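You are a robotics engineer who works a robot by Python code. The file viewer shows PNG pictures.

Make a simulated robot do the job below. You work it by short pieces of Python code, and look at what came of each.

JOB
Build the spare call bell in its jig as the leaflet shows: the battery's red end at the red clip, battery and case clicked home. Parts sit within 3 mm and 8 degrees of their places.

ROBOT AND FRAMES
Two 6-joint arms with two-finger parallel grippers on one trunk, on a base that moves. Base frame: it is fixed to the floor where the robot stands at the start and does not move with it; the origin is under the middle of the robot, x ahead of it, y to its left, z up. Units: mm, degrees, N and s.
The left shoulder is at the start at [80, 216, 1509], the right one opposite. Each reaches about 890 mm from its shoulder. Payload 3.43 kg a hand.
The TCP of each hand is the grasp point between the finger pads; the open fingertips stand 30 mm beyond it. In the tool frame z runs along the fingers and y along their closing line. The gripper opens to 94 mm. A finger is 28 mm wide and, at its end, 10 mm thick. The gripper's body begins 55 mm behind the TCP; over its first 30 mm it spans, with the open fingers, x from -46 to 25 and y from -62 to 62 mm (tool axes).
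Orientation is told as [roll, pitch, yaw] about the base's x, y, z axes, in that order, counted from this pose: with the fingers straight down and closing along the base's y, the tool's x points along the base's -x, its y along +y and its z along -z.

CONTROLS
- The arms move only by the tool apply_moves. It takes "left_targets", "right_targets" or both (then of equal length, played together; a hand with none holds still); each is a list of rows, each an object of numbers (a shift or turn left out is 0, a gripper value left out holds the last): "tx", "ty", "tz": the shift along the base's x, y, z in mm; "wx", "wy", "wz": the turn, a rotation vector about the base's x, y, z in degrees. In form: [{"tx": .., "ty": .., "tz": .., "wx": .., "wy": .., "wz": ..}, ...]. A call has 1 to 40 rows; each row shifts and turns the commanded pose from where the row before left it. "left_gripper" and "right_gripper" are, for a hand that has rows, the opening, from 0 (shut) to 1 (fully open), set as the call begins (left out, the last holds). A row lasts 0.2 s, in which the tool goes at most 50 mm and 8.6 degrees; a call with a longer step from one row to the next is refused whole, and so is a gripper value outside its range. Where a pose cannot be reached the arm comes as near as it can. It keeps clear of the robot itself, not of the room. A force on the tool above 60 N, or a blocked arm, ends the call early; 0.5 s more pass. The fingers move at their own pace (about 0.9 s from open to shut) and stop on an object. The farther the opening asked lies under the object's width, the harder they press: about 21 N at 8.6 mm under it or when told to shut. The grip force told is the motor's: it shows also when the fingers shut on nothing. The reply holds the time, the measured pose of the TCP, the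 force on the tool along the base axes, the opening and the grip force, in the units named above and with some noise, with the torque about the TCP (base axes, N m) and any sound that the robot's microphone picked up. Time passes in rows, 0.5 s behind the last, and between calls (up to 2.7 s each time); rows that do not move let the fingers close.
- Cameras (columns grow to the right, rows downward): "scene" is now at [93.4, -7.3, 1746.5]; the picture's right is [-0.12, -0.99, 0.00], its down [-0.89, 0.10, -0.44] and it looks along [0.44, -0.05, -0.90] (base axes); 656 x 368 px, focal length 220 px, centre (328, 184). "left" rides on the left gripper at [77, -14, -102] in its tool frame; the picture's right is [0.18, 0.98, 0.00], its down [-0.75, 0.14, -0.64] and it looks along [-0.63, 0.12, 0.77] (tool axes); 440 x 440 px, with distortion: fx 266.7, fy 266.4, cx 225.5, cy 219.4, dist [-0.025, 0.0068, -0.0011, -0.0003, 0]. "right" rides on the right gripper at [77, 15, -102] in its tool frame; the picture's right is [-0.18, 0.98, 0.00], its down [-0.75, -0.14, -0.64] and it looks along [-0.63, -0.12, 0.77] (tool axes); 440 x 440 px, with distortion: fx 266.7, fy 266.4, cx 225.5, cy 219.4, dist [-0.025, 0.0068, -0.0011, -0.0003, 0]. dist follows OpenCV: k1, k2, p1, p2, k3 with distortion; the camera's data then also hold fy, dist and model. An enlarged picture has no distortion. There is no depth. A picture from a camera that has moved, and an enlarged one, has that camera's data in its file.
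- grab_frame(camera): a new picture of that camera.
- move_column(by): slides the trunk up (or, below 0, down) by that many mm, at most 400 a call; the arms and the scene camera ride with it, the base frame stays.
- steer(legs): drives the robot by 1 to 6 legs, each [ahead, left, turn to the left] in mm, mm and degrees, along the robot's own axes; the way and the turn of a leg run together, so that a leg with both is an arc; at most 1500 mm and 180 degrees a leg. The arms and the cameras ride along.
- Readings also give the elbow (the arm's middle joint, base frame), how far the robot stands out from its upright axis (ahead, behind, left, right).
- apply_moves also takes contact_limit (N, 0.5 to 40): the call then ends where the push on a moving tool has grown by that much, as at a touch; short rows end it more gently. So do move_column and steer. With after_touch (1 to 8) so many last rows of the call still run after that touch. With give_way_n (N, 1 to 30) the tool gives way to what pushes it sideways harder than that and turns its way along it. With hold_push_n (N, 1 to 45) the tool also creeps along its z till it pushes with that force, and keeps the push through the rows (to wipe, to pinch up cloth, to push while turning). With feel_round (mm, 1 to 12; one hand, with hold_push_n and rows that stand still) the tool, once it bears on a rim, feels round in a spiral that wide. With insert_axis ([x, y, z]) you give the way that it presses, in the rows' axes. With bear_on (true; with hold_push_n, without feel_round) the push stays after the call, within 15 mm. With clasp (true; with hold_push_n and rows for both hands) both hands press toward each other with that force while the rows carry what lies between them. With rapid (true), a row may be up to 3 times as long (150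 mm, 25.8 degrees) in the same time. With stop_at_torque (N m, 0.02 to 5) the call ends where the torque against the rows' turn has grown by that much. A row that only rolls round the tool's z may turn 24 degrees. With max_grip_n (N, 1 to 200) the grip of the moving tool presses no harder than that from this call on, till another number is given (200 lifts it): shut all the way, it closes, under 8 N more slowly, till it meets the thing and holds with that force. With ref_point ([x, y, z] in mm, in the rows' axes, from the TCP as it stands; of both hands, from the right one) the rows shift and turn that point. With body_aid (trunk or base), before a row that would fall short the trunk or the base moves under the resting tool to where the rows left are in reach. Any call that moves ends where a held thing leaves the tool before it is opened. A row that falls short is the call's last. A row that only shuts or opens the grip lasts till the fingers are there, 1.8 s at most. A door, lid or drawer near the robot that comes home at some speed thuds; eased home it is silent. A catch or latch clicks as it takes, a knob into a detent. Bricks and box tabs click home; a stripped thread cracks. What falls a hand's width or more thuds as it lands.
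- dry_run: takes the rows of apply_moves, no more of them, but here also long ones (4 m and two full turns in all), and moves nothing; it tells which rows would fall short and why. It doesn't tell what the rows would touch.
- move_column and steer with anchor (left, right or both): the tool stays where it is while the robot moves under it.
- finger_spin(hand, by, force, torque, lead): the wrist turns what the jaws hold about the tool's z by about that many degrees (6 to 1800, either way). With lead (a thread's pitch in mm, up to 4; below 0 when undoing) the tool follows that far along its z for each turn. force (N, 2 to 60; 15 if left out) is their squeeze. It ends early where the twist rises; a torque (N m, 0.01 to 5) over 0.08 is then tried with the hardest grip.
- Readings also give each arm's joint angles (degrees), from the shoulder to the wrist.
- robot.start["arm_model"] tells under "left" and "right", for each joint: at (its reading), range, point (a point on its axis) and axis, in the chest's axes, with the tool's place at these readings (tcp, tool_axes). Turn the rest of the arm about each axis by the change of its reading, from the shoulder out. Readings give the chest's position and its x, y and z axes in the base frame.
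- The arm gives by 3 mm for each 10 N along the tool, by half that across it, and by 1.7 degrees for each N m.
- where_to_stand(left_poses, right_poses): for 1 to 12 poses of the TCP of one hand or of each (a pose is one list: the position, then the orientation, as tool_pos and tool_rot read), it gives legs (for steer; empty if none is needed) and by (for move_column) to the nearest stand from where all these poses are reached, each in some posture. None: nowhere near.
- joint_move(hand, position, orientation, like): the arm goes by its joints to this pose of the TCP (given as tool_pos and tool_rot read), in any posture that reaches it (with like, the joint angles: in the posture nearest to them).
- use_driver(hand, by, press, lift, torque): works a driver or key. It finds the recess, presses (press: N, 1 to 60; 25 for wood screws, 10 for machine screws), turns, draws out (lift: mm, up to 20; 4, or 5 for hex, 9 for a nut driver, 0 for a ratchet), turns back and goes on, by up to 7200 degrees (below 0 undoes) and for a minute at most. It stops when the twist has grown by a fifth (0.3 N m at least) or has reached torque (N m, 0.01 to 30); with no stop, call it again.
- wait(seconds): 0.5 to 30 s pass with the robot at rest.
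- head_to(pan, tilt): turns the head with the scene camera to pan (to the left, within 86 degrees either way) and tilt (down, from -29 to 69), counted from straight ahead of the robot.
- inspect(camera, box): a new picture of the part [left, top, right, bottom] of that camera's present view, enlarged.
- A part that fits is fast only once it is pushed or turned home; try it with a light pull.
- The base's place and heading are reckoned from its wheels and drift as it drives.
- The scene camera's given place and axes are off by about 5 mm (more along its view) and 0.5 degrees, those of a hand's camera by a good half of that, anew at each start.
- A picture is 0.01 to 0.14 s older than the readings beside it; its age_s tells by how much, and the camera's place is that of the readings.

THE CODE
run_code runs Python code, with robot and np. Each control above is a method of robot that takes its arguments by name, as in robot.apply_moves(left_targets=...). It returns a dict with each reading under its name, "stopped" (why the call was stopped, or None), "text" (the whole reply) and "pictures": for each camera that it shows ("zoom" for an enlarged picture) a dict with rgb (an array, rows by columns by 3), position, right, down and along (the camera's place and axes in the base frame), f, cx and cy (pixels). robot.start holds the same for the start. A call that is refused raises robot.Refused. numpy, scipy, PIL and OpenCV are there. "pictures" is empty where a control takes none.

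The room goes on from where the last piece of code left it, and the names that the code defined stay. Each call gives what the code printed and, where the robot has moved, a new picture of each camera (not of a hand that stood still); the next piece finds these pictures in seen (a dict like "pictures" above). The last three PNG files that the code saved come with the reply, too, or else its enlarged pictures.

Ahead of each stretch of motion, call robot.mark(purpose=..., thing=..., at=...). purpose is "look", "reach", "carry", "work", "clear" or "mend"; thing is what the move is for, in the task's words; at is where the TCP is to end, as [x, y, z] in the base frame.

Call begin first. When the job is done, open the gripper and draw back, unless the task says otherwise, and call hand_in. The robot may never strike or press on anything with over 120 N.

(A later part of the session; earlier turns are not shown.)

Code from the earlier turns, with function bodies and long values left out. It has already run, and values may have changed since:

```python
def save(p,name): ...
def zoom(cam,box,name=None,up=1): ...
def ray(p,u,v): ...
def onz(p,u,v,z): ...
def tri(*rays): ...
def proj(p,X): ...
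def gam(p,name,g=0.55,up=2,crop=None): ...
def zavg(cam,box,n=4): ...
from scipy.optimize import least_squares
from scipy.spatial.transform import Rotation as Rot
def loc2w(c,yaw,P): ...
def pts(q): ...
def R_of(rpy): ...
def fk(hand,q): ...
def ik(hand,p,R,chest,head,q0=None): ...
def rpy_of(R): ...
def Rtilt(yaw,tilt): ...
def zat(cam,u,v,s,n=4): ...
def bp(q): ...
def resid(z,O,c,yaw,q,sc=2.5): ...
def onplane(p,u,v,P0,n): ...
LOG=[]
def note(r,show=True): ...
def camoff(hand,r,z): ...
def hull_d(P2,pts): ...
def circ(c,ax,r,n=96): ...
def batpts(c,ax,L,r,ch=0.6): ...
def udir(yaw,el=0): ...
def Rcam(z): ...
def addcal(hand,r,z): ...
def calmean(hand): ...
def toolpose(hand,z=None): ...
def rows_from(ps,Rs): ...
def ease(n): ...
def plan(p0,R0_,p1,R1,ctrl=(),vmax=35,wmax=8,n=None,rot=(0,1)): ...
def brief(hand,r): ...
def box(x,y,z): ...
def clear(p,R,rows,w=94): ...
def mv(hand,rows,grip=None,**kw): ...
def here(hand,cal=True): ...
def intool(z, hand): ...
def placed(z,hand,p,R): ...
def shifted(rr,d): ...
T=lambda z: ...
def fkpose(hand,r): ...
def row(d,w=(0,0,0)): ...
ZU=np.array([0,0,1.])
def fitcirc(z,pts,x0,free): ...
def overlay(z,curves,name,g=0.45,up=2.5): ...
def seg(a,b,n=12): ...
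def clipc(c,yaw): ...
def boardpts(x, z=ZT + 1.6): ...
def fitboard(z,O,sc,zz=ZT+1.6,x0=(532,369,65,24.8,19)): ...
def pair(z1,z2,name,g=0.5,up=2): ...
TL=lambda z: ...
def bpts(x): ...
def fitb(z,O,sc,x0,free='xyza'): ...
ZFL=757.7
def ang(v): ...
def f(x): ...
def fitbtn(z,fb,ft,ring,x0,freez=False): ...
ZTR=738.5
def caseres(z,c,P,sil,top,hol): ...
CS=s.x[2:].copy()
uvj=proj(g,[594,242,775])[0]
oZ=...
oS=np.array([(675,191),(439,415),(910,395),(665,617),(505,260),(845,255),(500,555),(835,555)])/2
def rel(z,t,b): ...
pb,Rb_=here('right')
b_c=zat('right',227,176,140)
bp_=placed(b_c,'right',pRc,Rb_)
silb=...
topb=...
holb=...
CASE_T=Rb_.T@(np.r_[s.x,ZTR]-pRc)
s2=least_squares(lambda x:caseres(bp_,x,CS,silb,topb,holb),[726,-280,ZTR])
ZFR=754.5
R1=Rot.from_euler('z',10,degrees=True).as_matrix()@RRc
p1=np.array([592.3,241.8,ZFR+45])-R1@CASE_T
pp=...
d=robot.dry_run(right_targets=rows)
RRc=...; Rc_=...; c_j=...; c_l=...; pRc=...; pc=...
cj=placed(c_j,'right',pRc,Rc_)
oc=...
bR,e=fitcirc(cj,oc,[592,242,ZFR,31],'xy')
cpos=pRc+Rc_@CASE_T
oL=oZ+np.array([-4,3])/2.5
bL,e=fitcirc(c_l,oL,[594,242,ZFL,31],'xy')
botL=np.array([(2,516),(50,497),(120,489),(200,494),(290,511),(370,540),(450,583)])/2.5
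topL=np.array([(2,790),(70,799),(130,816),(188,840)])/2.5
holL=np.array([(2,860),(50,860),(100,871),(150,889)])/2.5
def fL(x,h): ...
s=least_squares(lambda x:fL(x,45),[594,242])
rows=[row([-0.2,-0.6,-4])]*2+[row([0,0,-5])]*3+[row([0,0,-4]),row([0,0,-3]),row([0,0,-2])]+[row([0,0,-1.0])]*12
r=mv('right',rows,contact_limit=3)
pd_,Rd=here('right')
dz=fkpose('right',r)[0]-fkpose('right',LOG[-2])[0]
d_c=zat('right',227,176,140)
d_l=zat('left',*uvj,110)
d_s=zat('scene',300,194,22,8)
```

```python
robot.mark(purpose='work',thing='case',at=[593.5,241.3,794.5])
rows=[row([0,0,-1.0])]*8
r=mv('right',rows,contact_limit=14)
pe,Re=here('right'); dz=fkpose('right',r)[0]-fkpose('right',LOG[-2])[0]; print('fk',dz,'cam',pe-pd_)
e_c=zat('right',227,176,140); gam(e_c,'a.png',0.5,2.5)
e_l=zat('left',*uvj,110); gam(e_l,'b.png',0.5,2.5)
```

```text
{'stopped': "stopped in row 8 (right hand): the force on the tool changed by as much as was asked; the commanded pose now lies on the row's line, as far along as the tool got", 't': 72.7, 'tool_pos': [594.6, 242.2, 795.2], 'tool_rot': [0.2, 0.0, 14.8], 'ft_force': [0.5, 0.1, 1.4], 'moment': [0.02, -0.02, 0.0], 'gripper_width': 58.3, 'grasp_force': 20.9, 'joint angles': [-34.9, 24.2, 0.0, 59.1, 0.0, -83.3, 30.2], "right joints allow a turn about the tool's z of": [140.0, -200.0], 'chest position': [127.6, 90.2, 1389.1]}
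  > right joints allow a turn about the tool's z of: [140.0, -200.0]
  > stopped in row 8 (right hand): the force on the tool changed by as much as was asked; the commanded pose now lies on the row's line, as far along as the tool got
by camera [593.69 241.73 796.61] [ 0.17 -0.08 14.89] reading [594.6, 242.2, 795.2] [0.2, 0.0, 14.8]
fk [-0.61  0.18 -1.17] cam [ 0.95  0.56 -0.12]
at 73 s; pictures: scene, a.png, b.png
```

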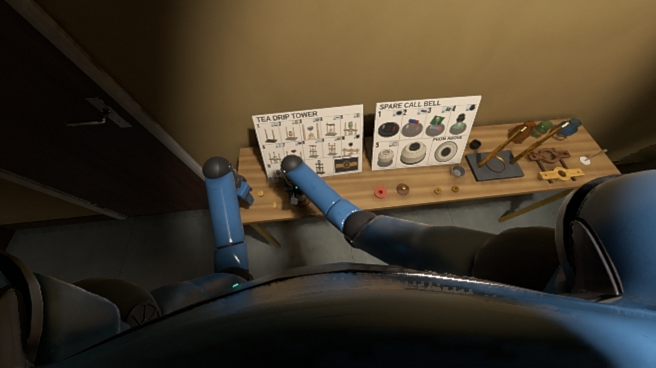

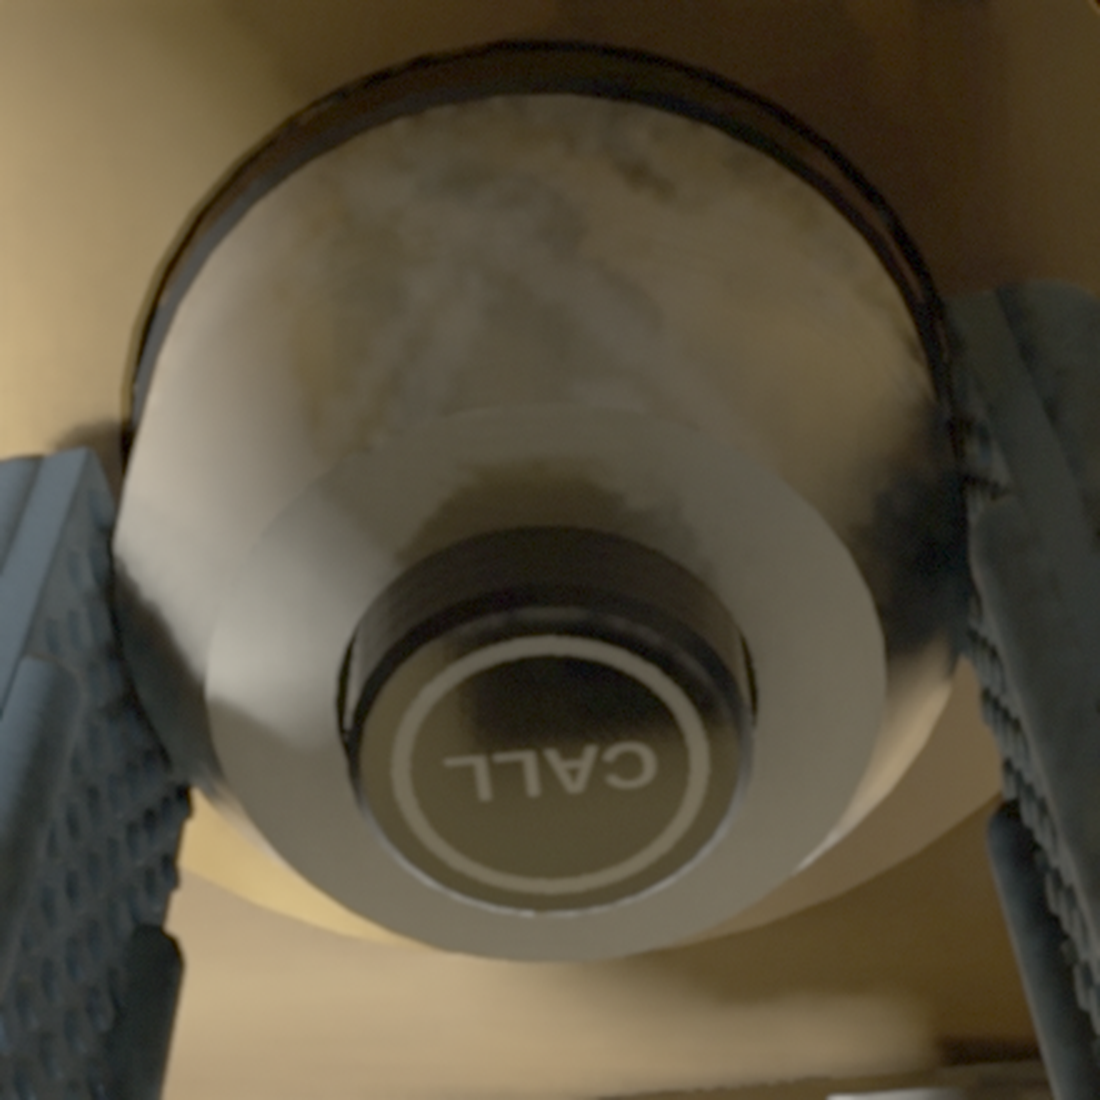

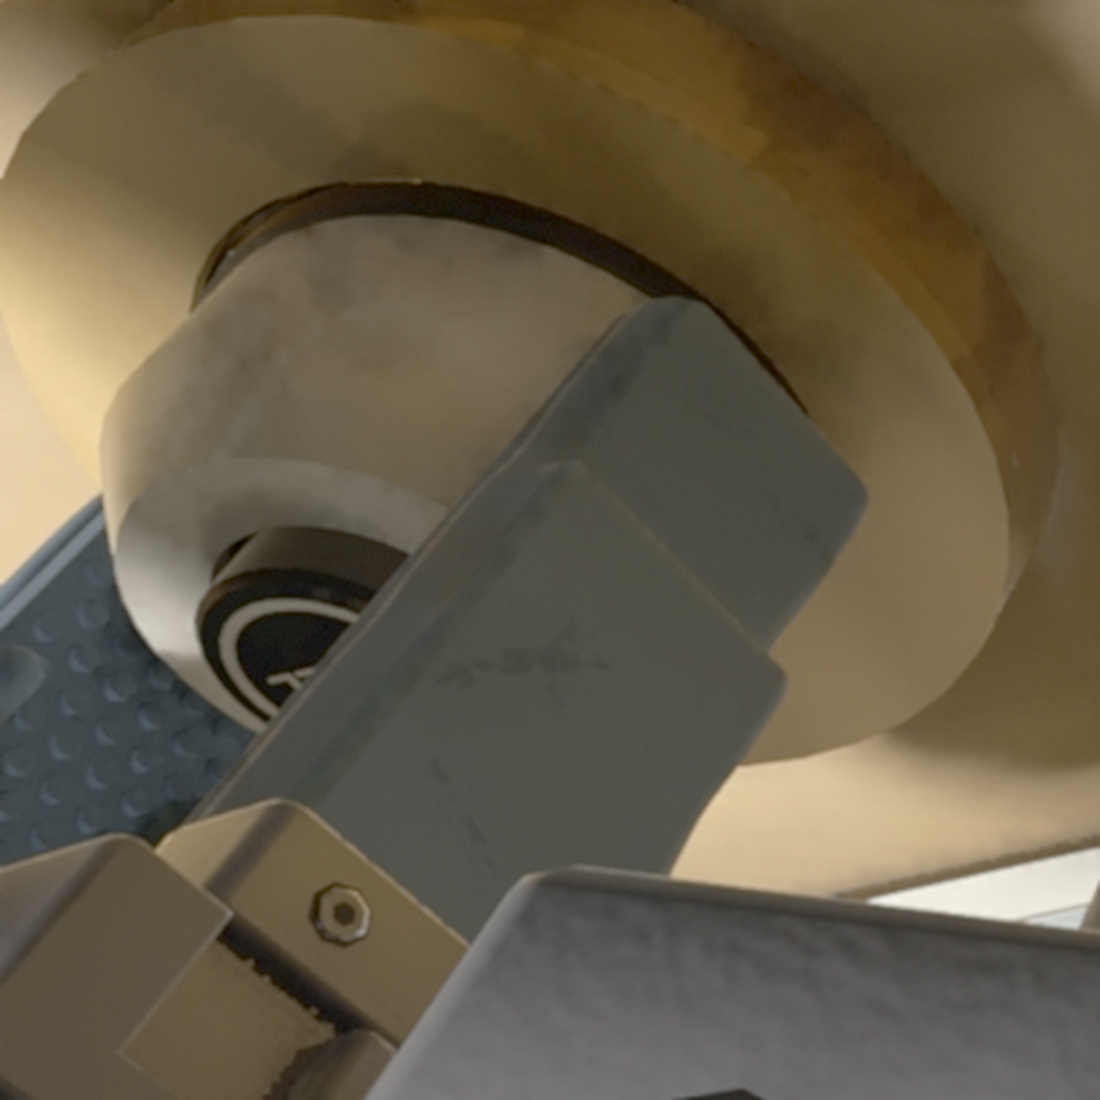

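```python
p0=np.array([594.,241.5,795.3]); p1=np.array([560.,70.,880.])
robot.mark(purpose='clear',thing='case',at=[float(v) for v in p1])
r=mv('right',[row([0,0,0])],grip=80)
rows=plan(p0,RRc,p1,RRc,ctrl=[p0+[0,0,70],p0+[0,0,100],p1+[10,50,5]],vmax=28); print(len(rows),rows[:4])
r=mv('right',rows)
f_l=zat('left',*uvj,110); gam(f_l,'a.png',0.7,2.5)
f_s=zat('scene',300,194,22,8); gam(f_s,'b.png',0.7,2)
f_all=zoom('scene',[230,90,490,236]); gam(f_all,'c.png',0.8,2)
```

```text
{'stopped': None, 't': 73.5, 'tool_pos': [594.6, 240.7, 794.5], 'tool_rot': [0.2, 0.0, 14.8], 'ft_force': [0.5, 0.4, -0.4], 'mean force': [-0.47, 0.23, 1.18], 'moment': [0.0, 0.03, -0.01], 'gripper_width': 80.0, 'grasp_force': 0.1, 'joint angles': [-34.8, 24.1, 0.0, 59.1, 0.0, -83.1, 30.1], "right joints allow a turn about the tool's z of": [140.0, -200.0], 'chest position': [128.2, 90.1, 1389.1]}
  > right joints allow a turn about the tool's z of: [140.0, -200.0]
12 [{'tx': -0.001301426891814117, 'ty': -0.006588266240271423, 'tz': 6.555669373606179, 'wx': 0.0, 'wy': 0.0, 'wz': 0.0}, {'tx': -0.03733149108609268, 'ty': -0.1889710375109246, 'tz': 13.109474274214449, 'wx': 0.0, 'wy': 0.0, 'wz': 0.0}, {'tx': -0.33182065940070515, 'ty': -1.6794232430199543, 'tz': 19.577823103102673, 'wx': 0.0, 'wy': 0.0, 'wz': 0.0}, {'tx': -1.8205552243798593, 'ty': -9.211577288065627, 'tz': 24.219891127360484, 'wx': 0.0, 'wy': 0.0, 'wz': 0.0}]
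{'stopped': None, 't': 76.3, 'tool_pos': [559.3, 70.4, 879.1], 'tool_rot': [0.2, 0.0, 14.8], 'ft_force': [0.1, 0.4, -0.4], 'moment': [-0.02, 0.06, 0.0], 'gripper_width': 80.0, 'grasp_force': 0.0, 'joint angles': [-19.3, 1.5, 0.0, 105.4, 0.1, -106.8, 14.6], "right joints allow a turn about the tool's z of": [150.0, -180.0], 'chest position': [127.9, 90.1, 1389.2]}
  > right joints allow a turn about the tool's z of: [150.0, -180.0]
at 76 s; pictures: scene, right, a.png, b.png, c.png
```

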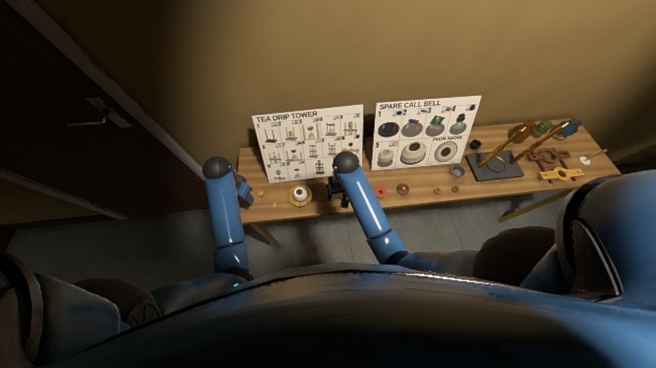

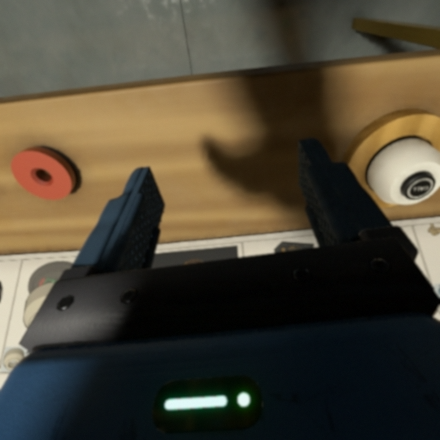

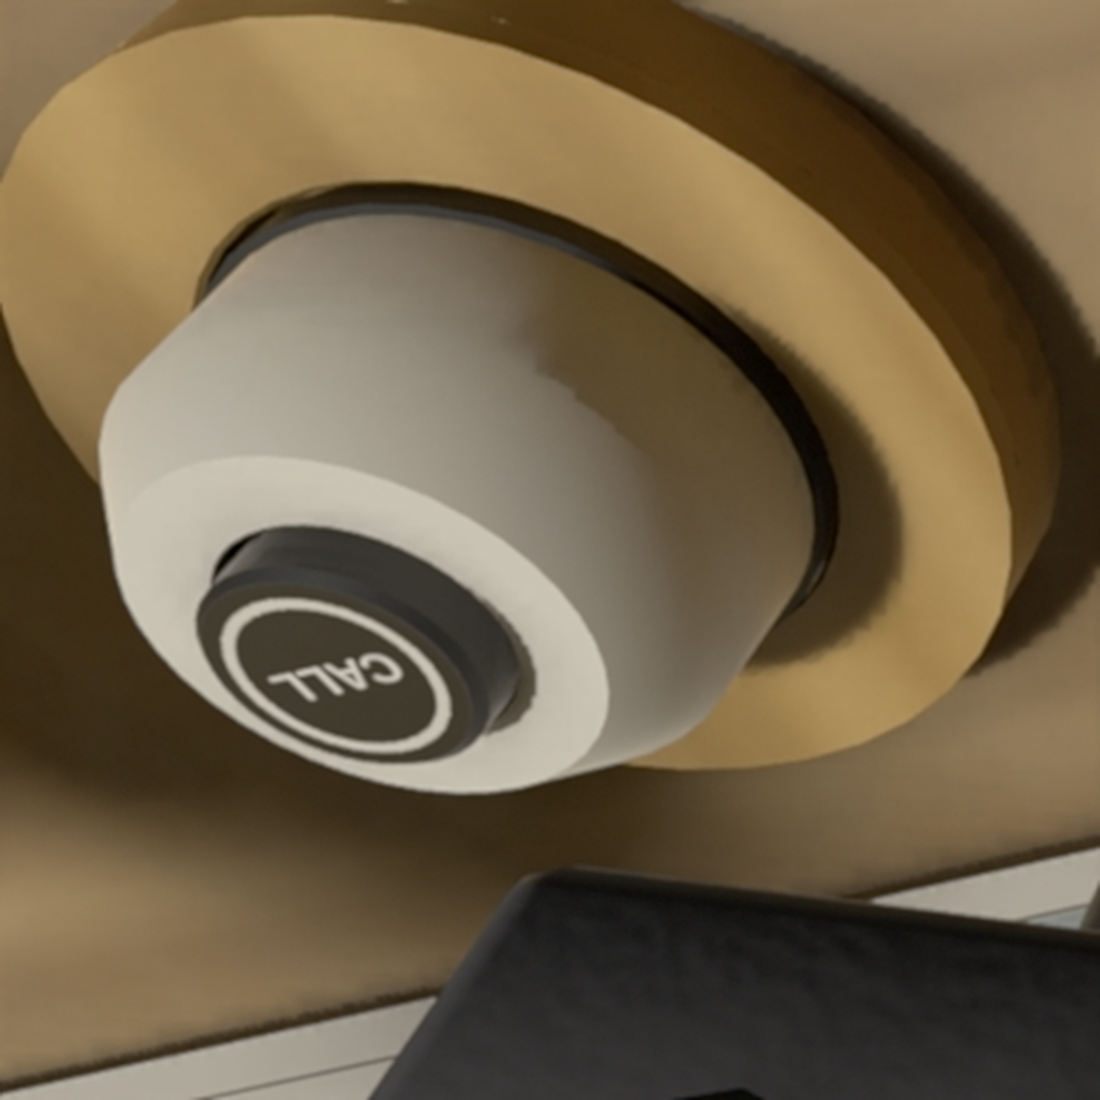

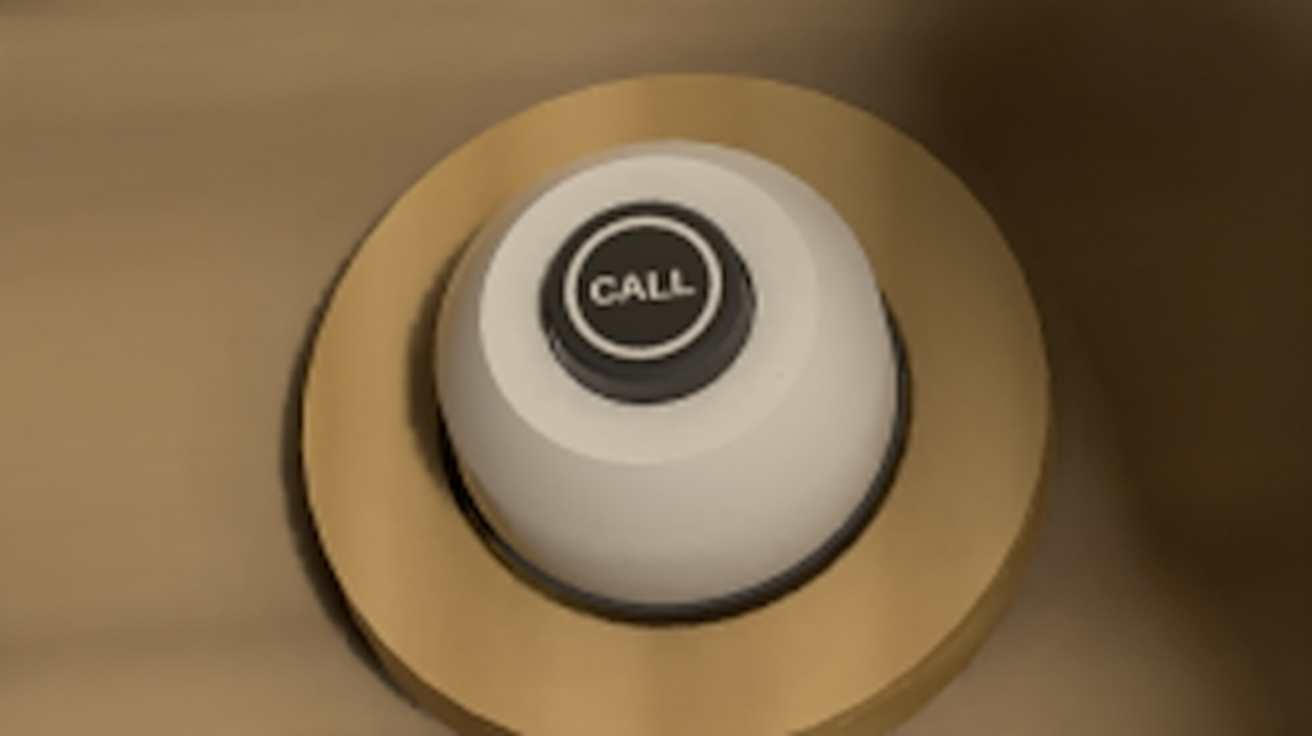

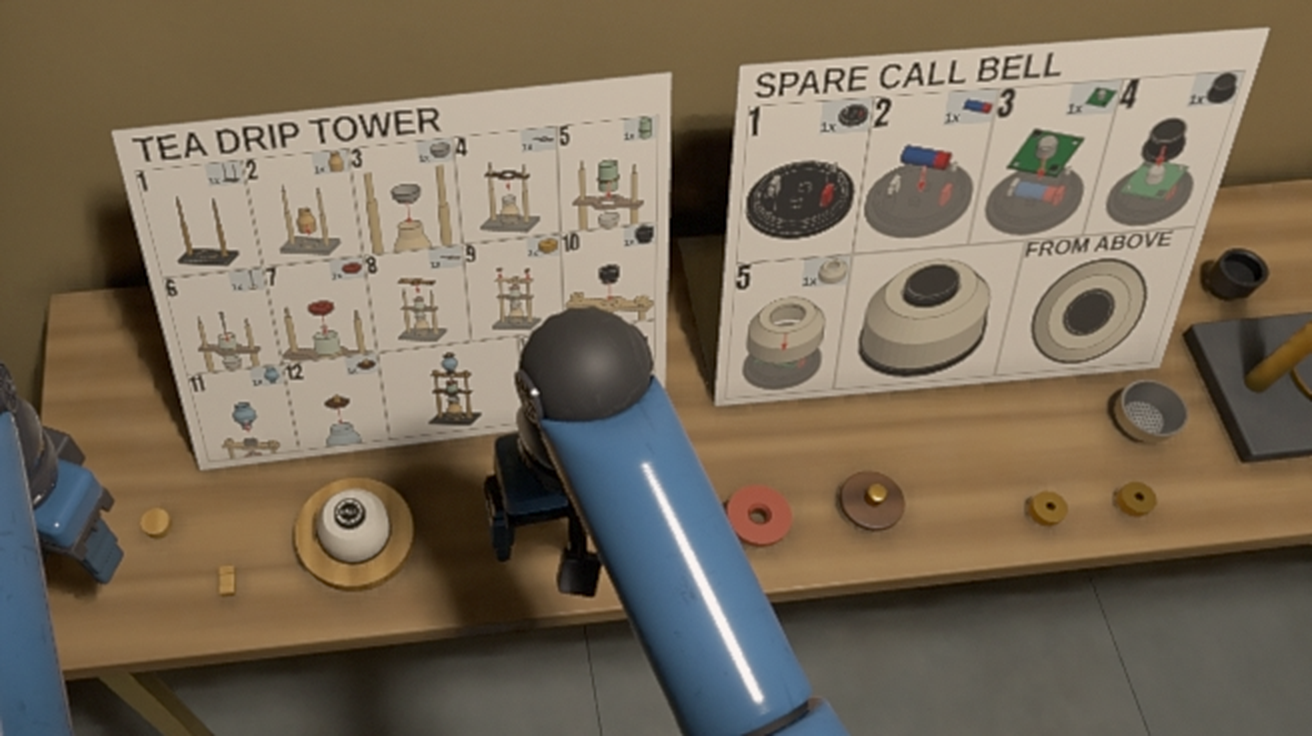

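```python
bL,_=fitcirc(f_l,oZ+np.array([-2,3])/2.5,[594,242,ZFL,31],'xy')
tL,e=fitcirc(f_l,np.array([(250,455),(160,476),(380,472),(480,522),(570,603),(609,690),(580,762),(470,794),(350,772)])/2.5,[594,242,ZFL+29.6,22.1],'xyr'); print(tL,e.round(1))
bS,_=fitcirc(f_s,oS,[594,242,ZFL,31],'xy')
tS,e=fitcirc(f_s,np.array([(655,154),(479,312),(640,464),(817,300),(530,203),(528,422)])/2,[594,242,ZFL+29.6,22.1],'xyr'); print(tS,e.round(1))
print('case top rel. base',tri(rel(f_l,tL,bL),rel(f_s,tS,bS)),'case height',CS[2]*tL[3]/CS[3])
f_r=zat('right',400,168,80); gam(f_r,'a.png',0.7,2)
```

```text
[594.48 243.   787.3   22.  ] [-0.4  0.1  1.1 -0.1 -0.9 -0.3  0.8  0.3 -0.8]
[586.13 242.15 787.3   22.07] [-0.1 -0.1  0.5 -0.2  0.4 -0.5]
case top rel. base (array([ 0.39, -0.08, 29.62]), [0.37, 0.37]) case height 29.427606078197087
at 76 s; pictures: a.png
```

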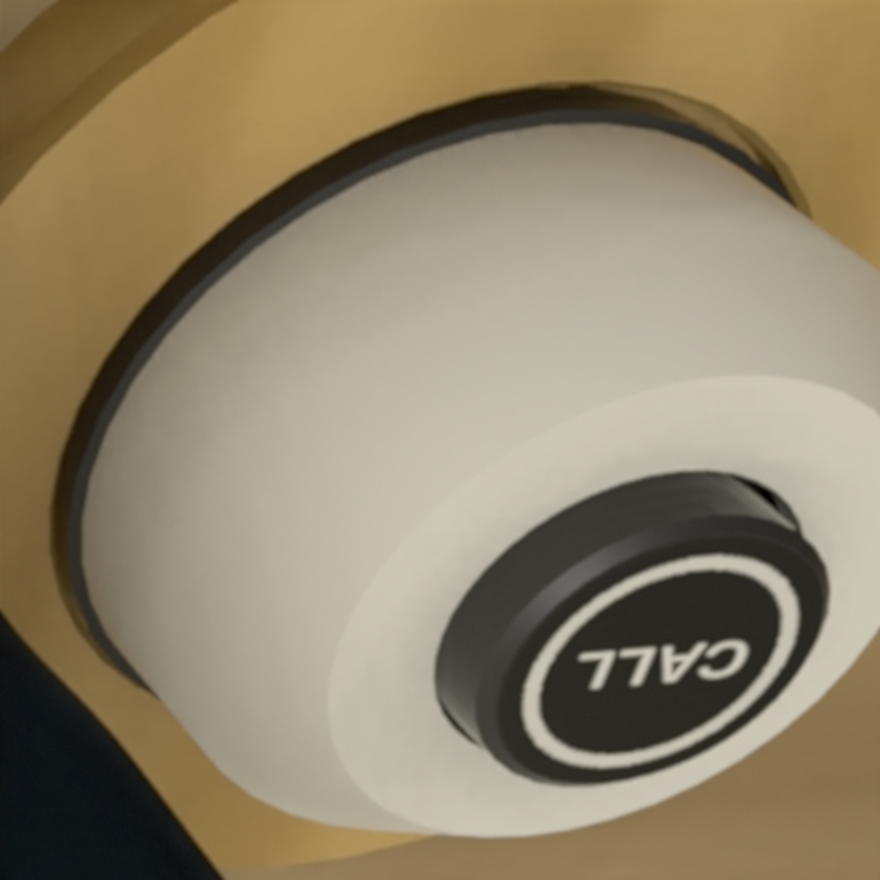

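Request:
hand_in()

```text
Handed in.
```

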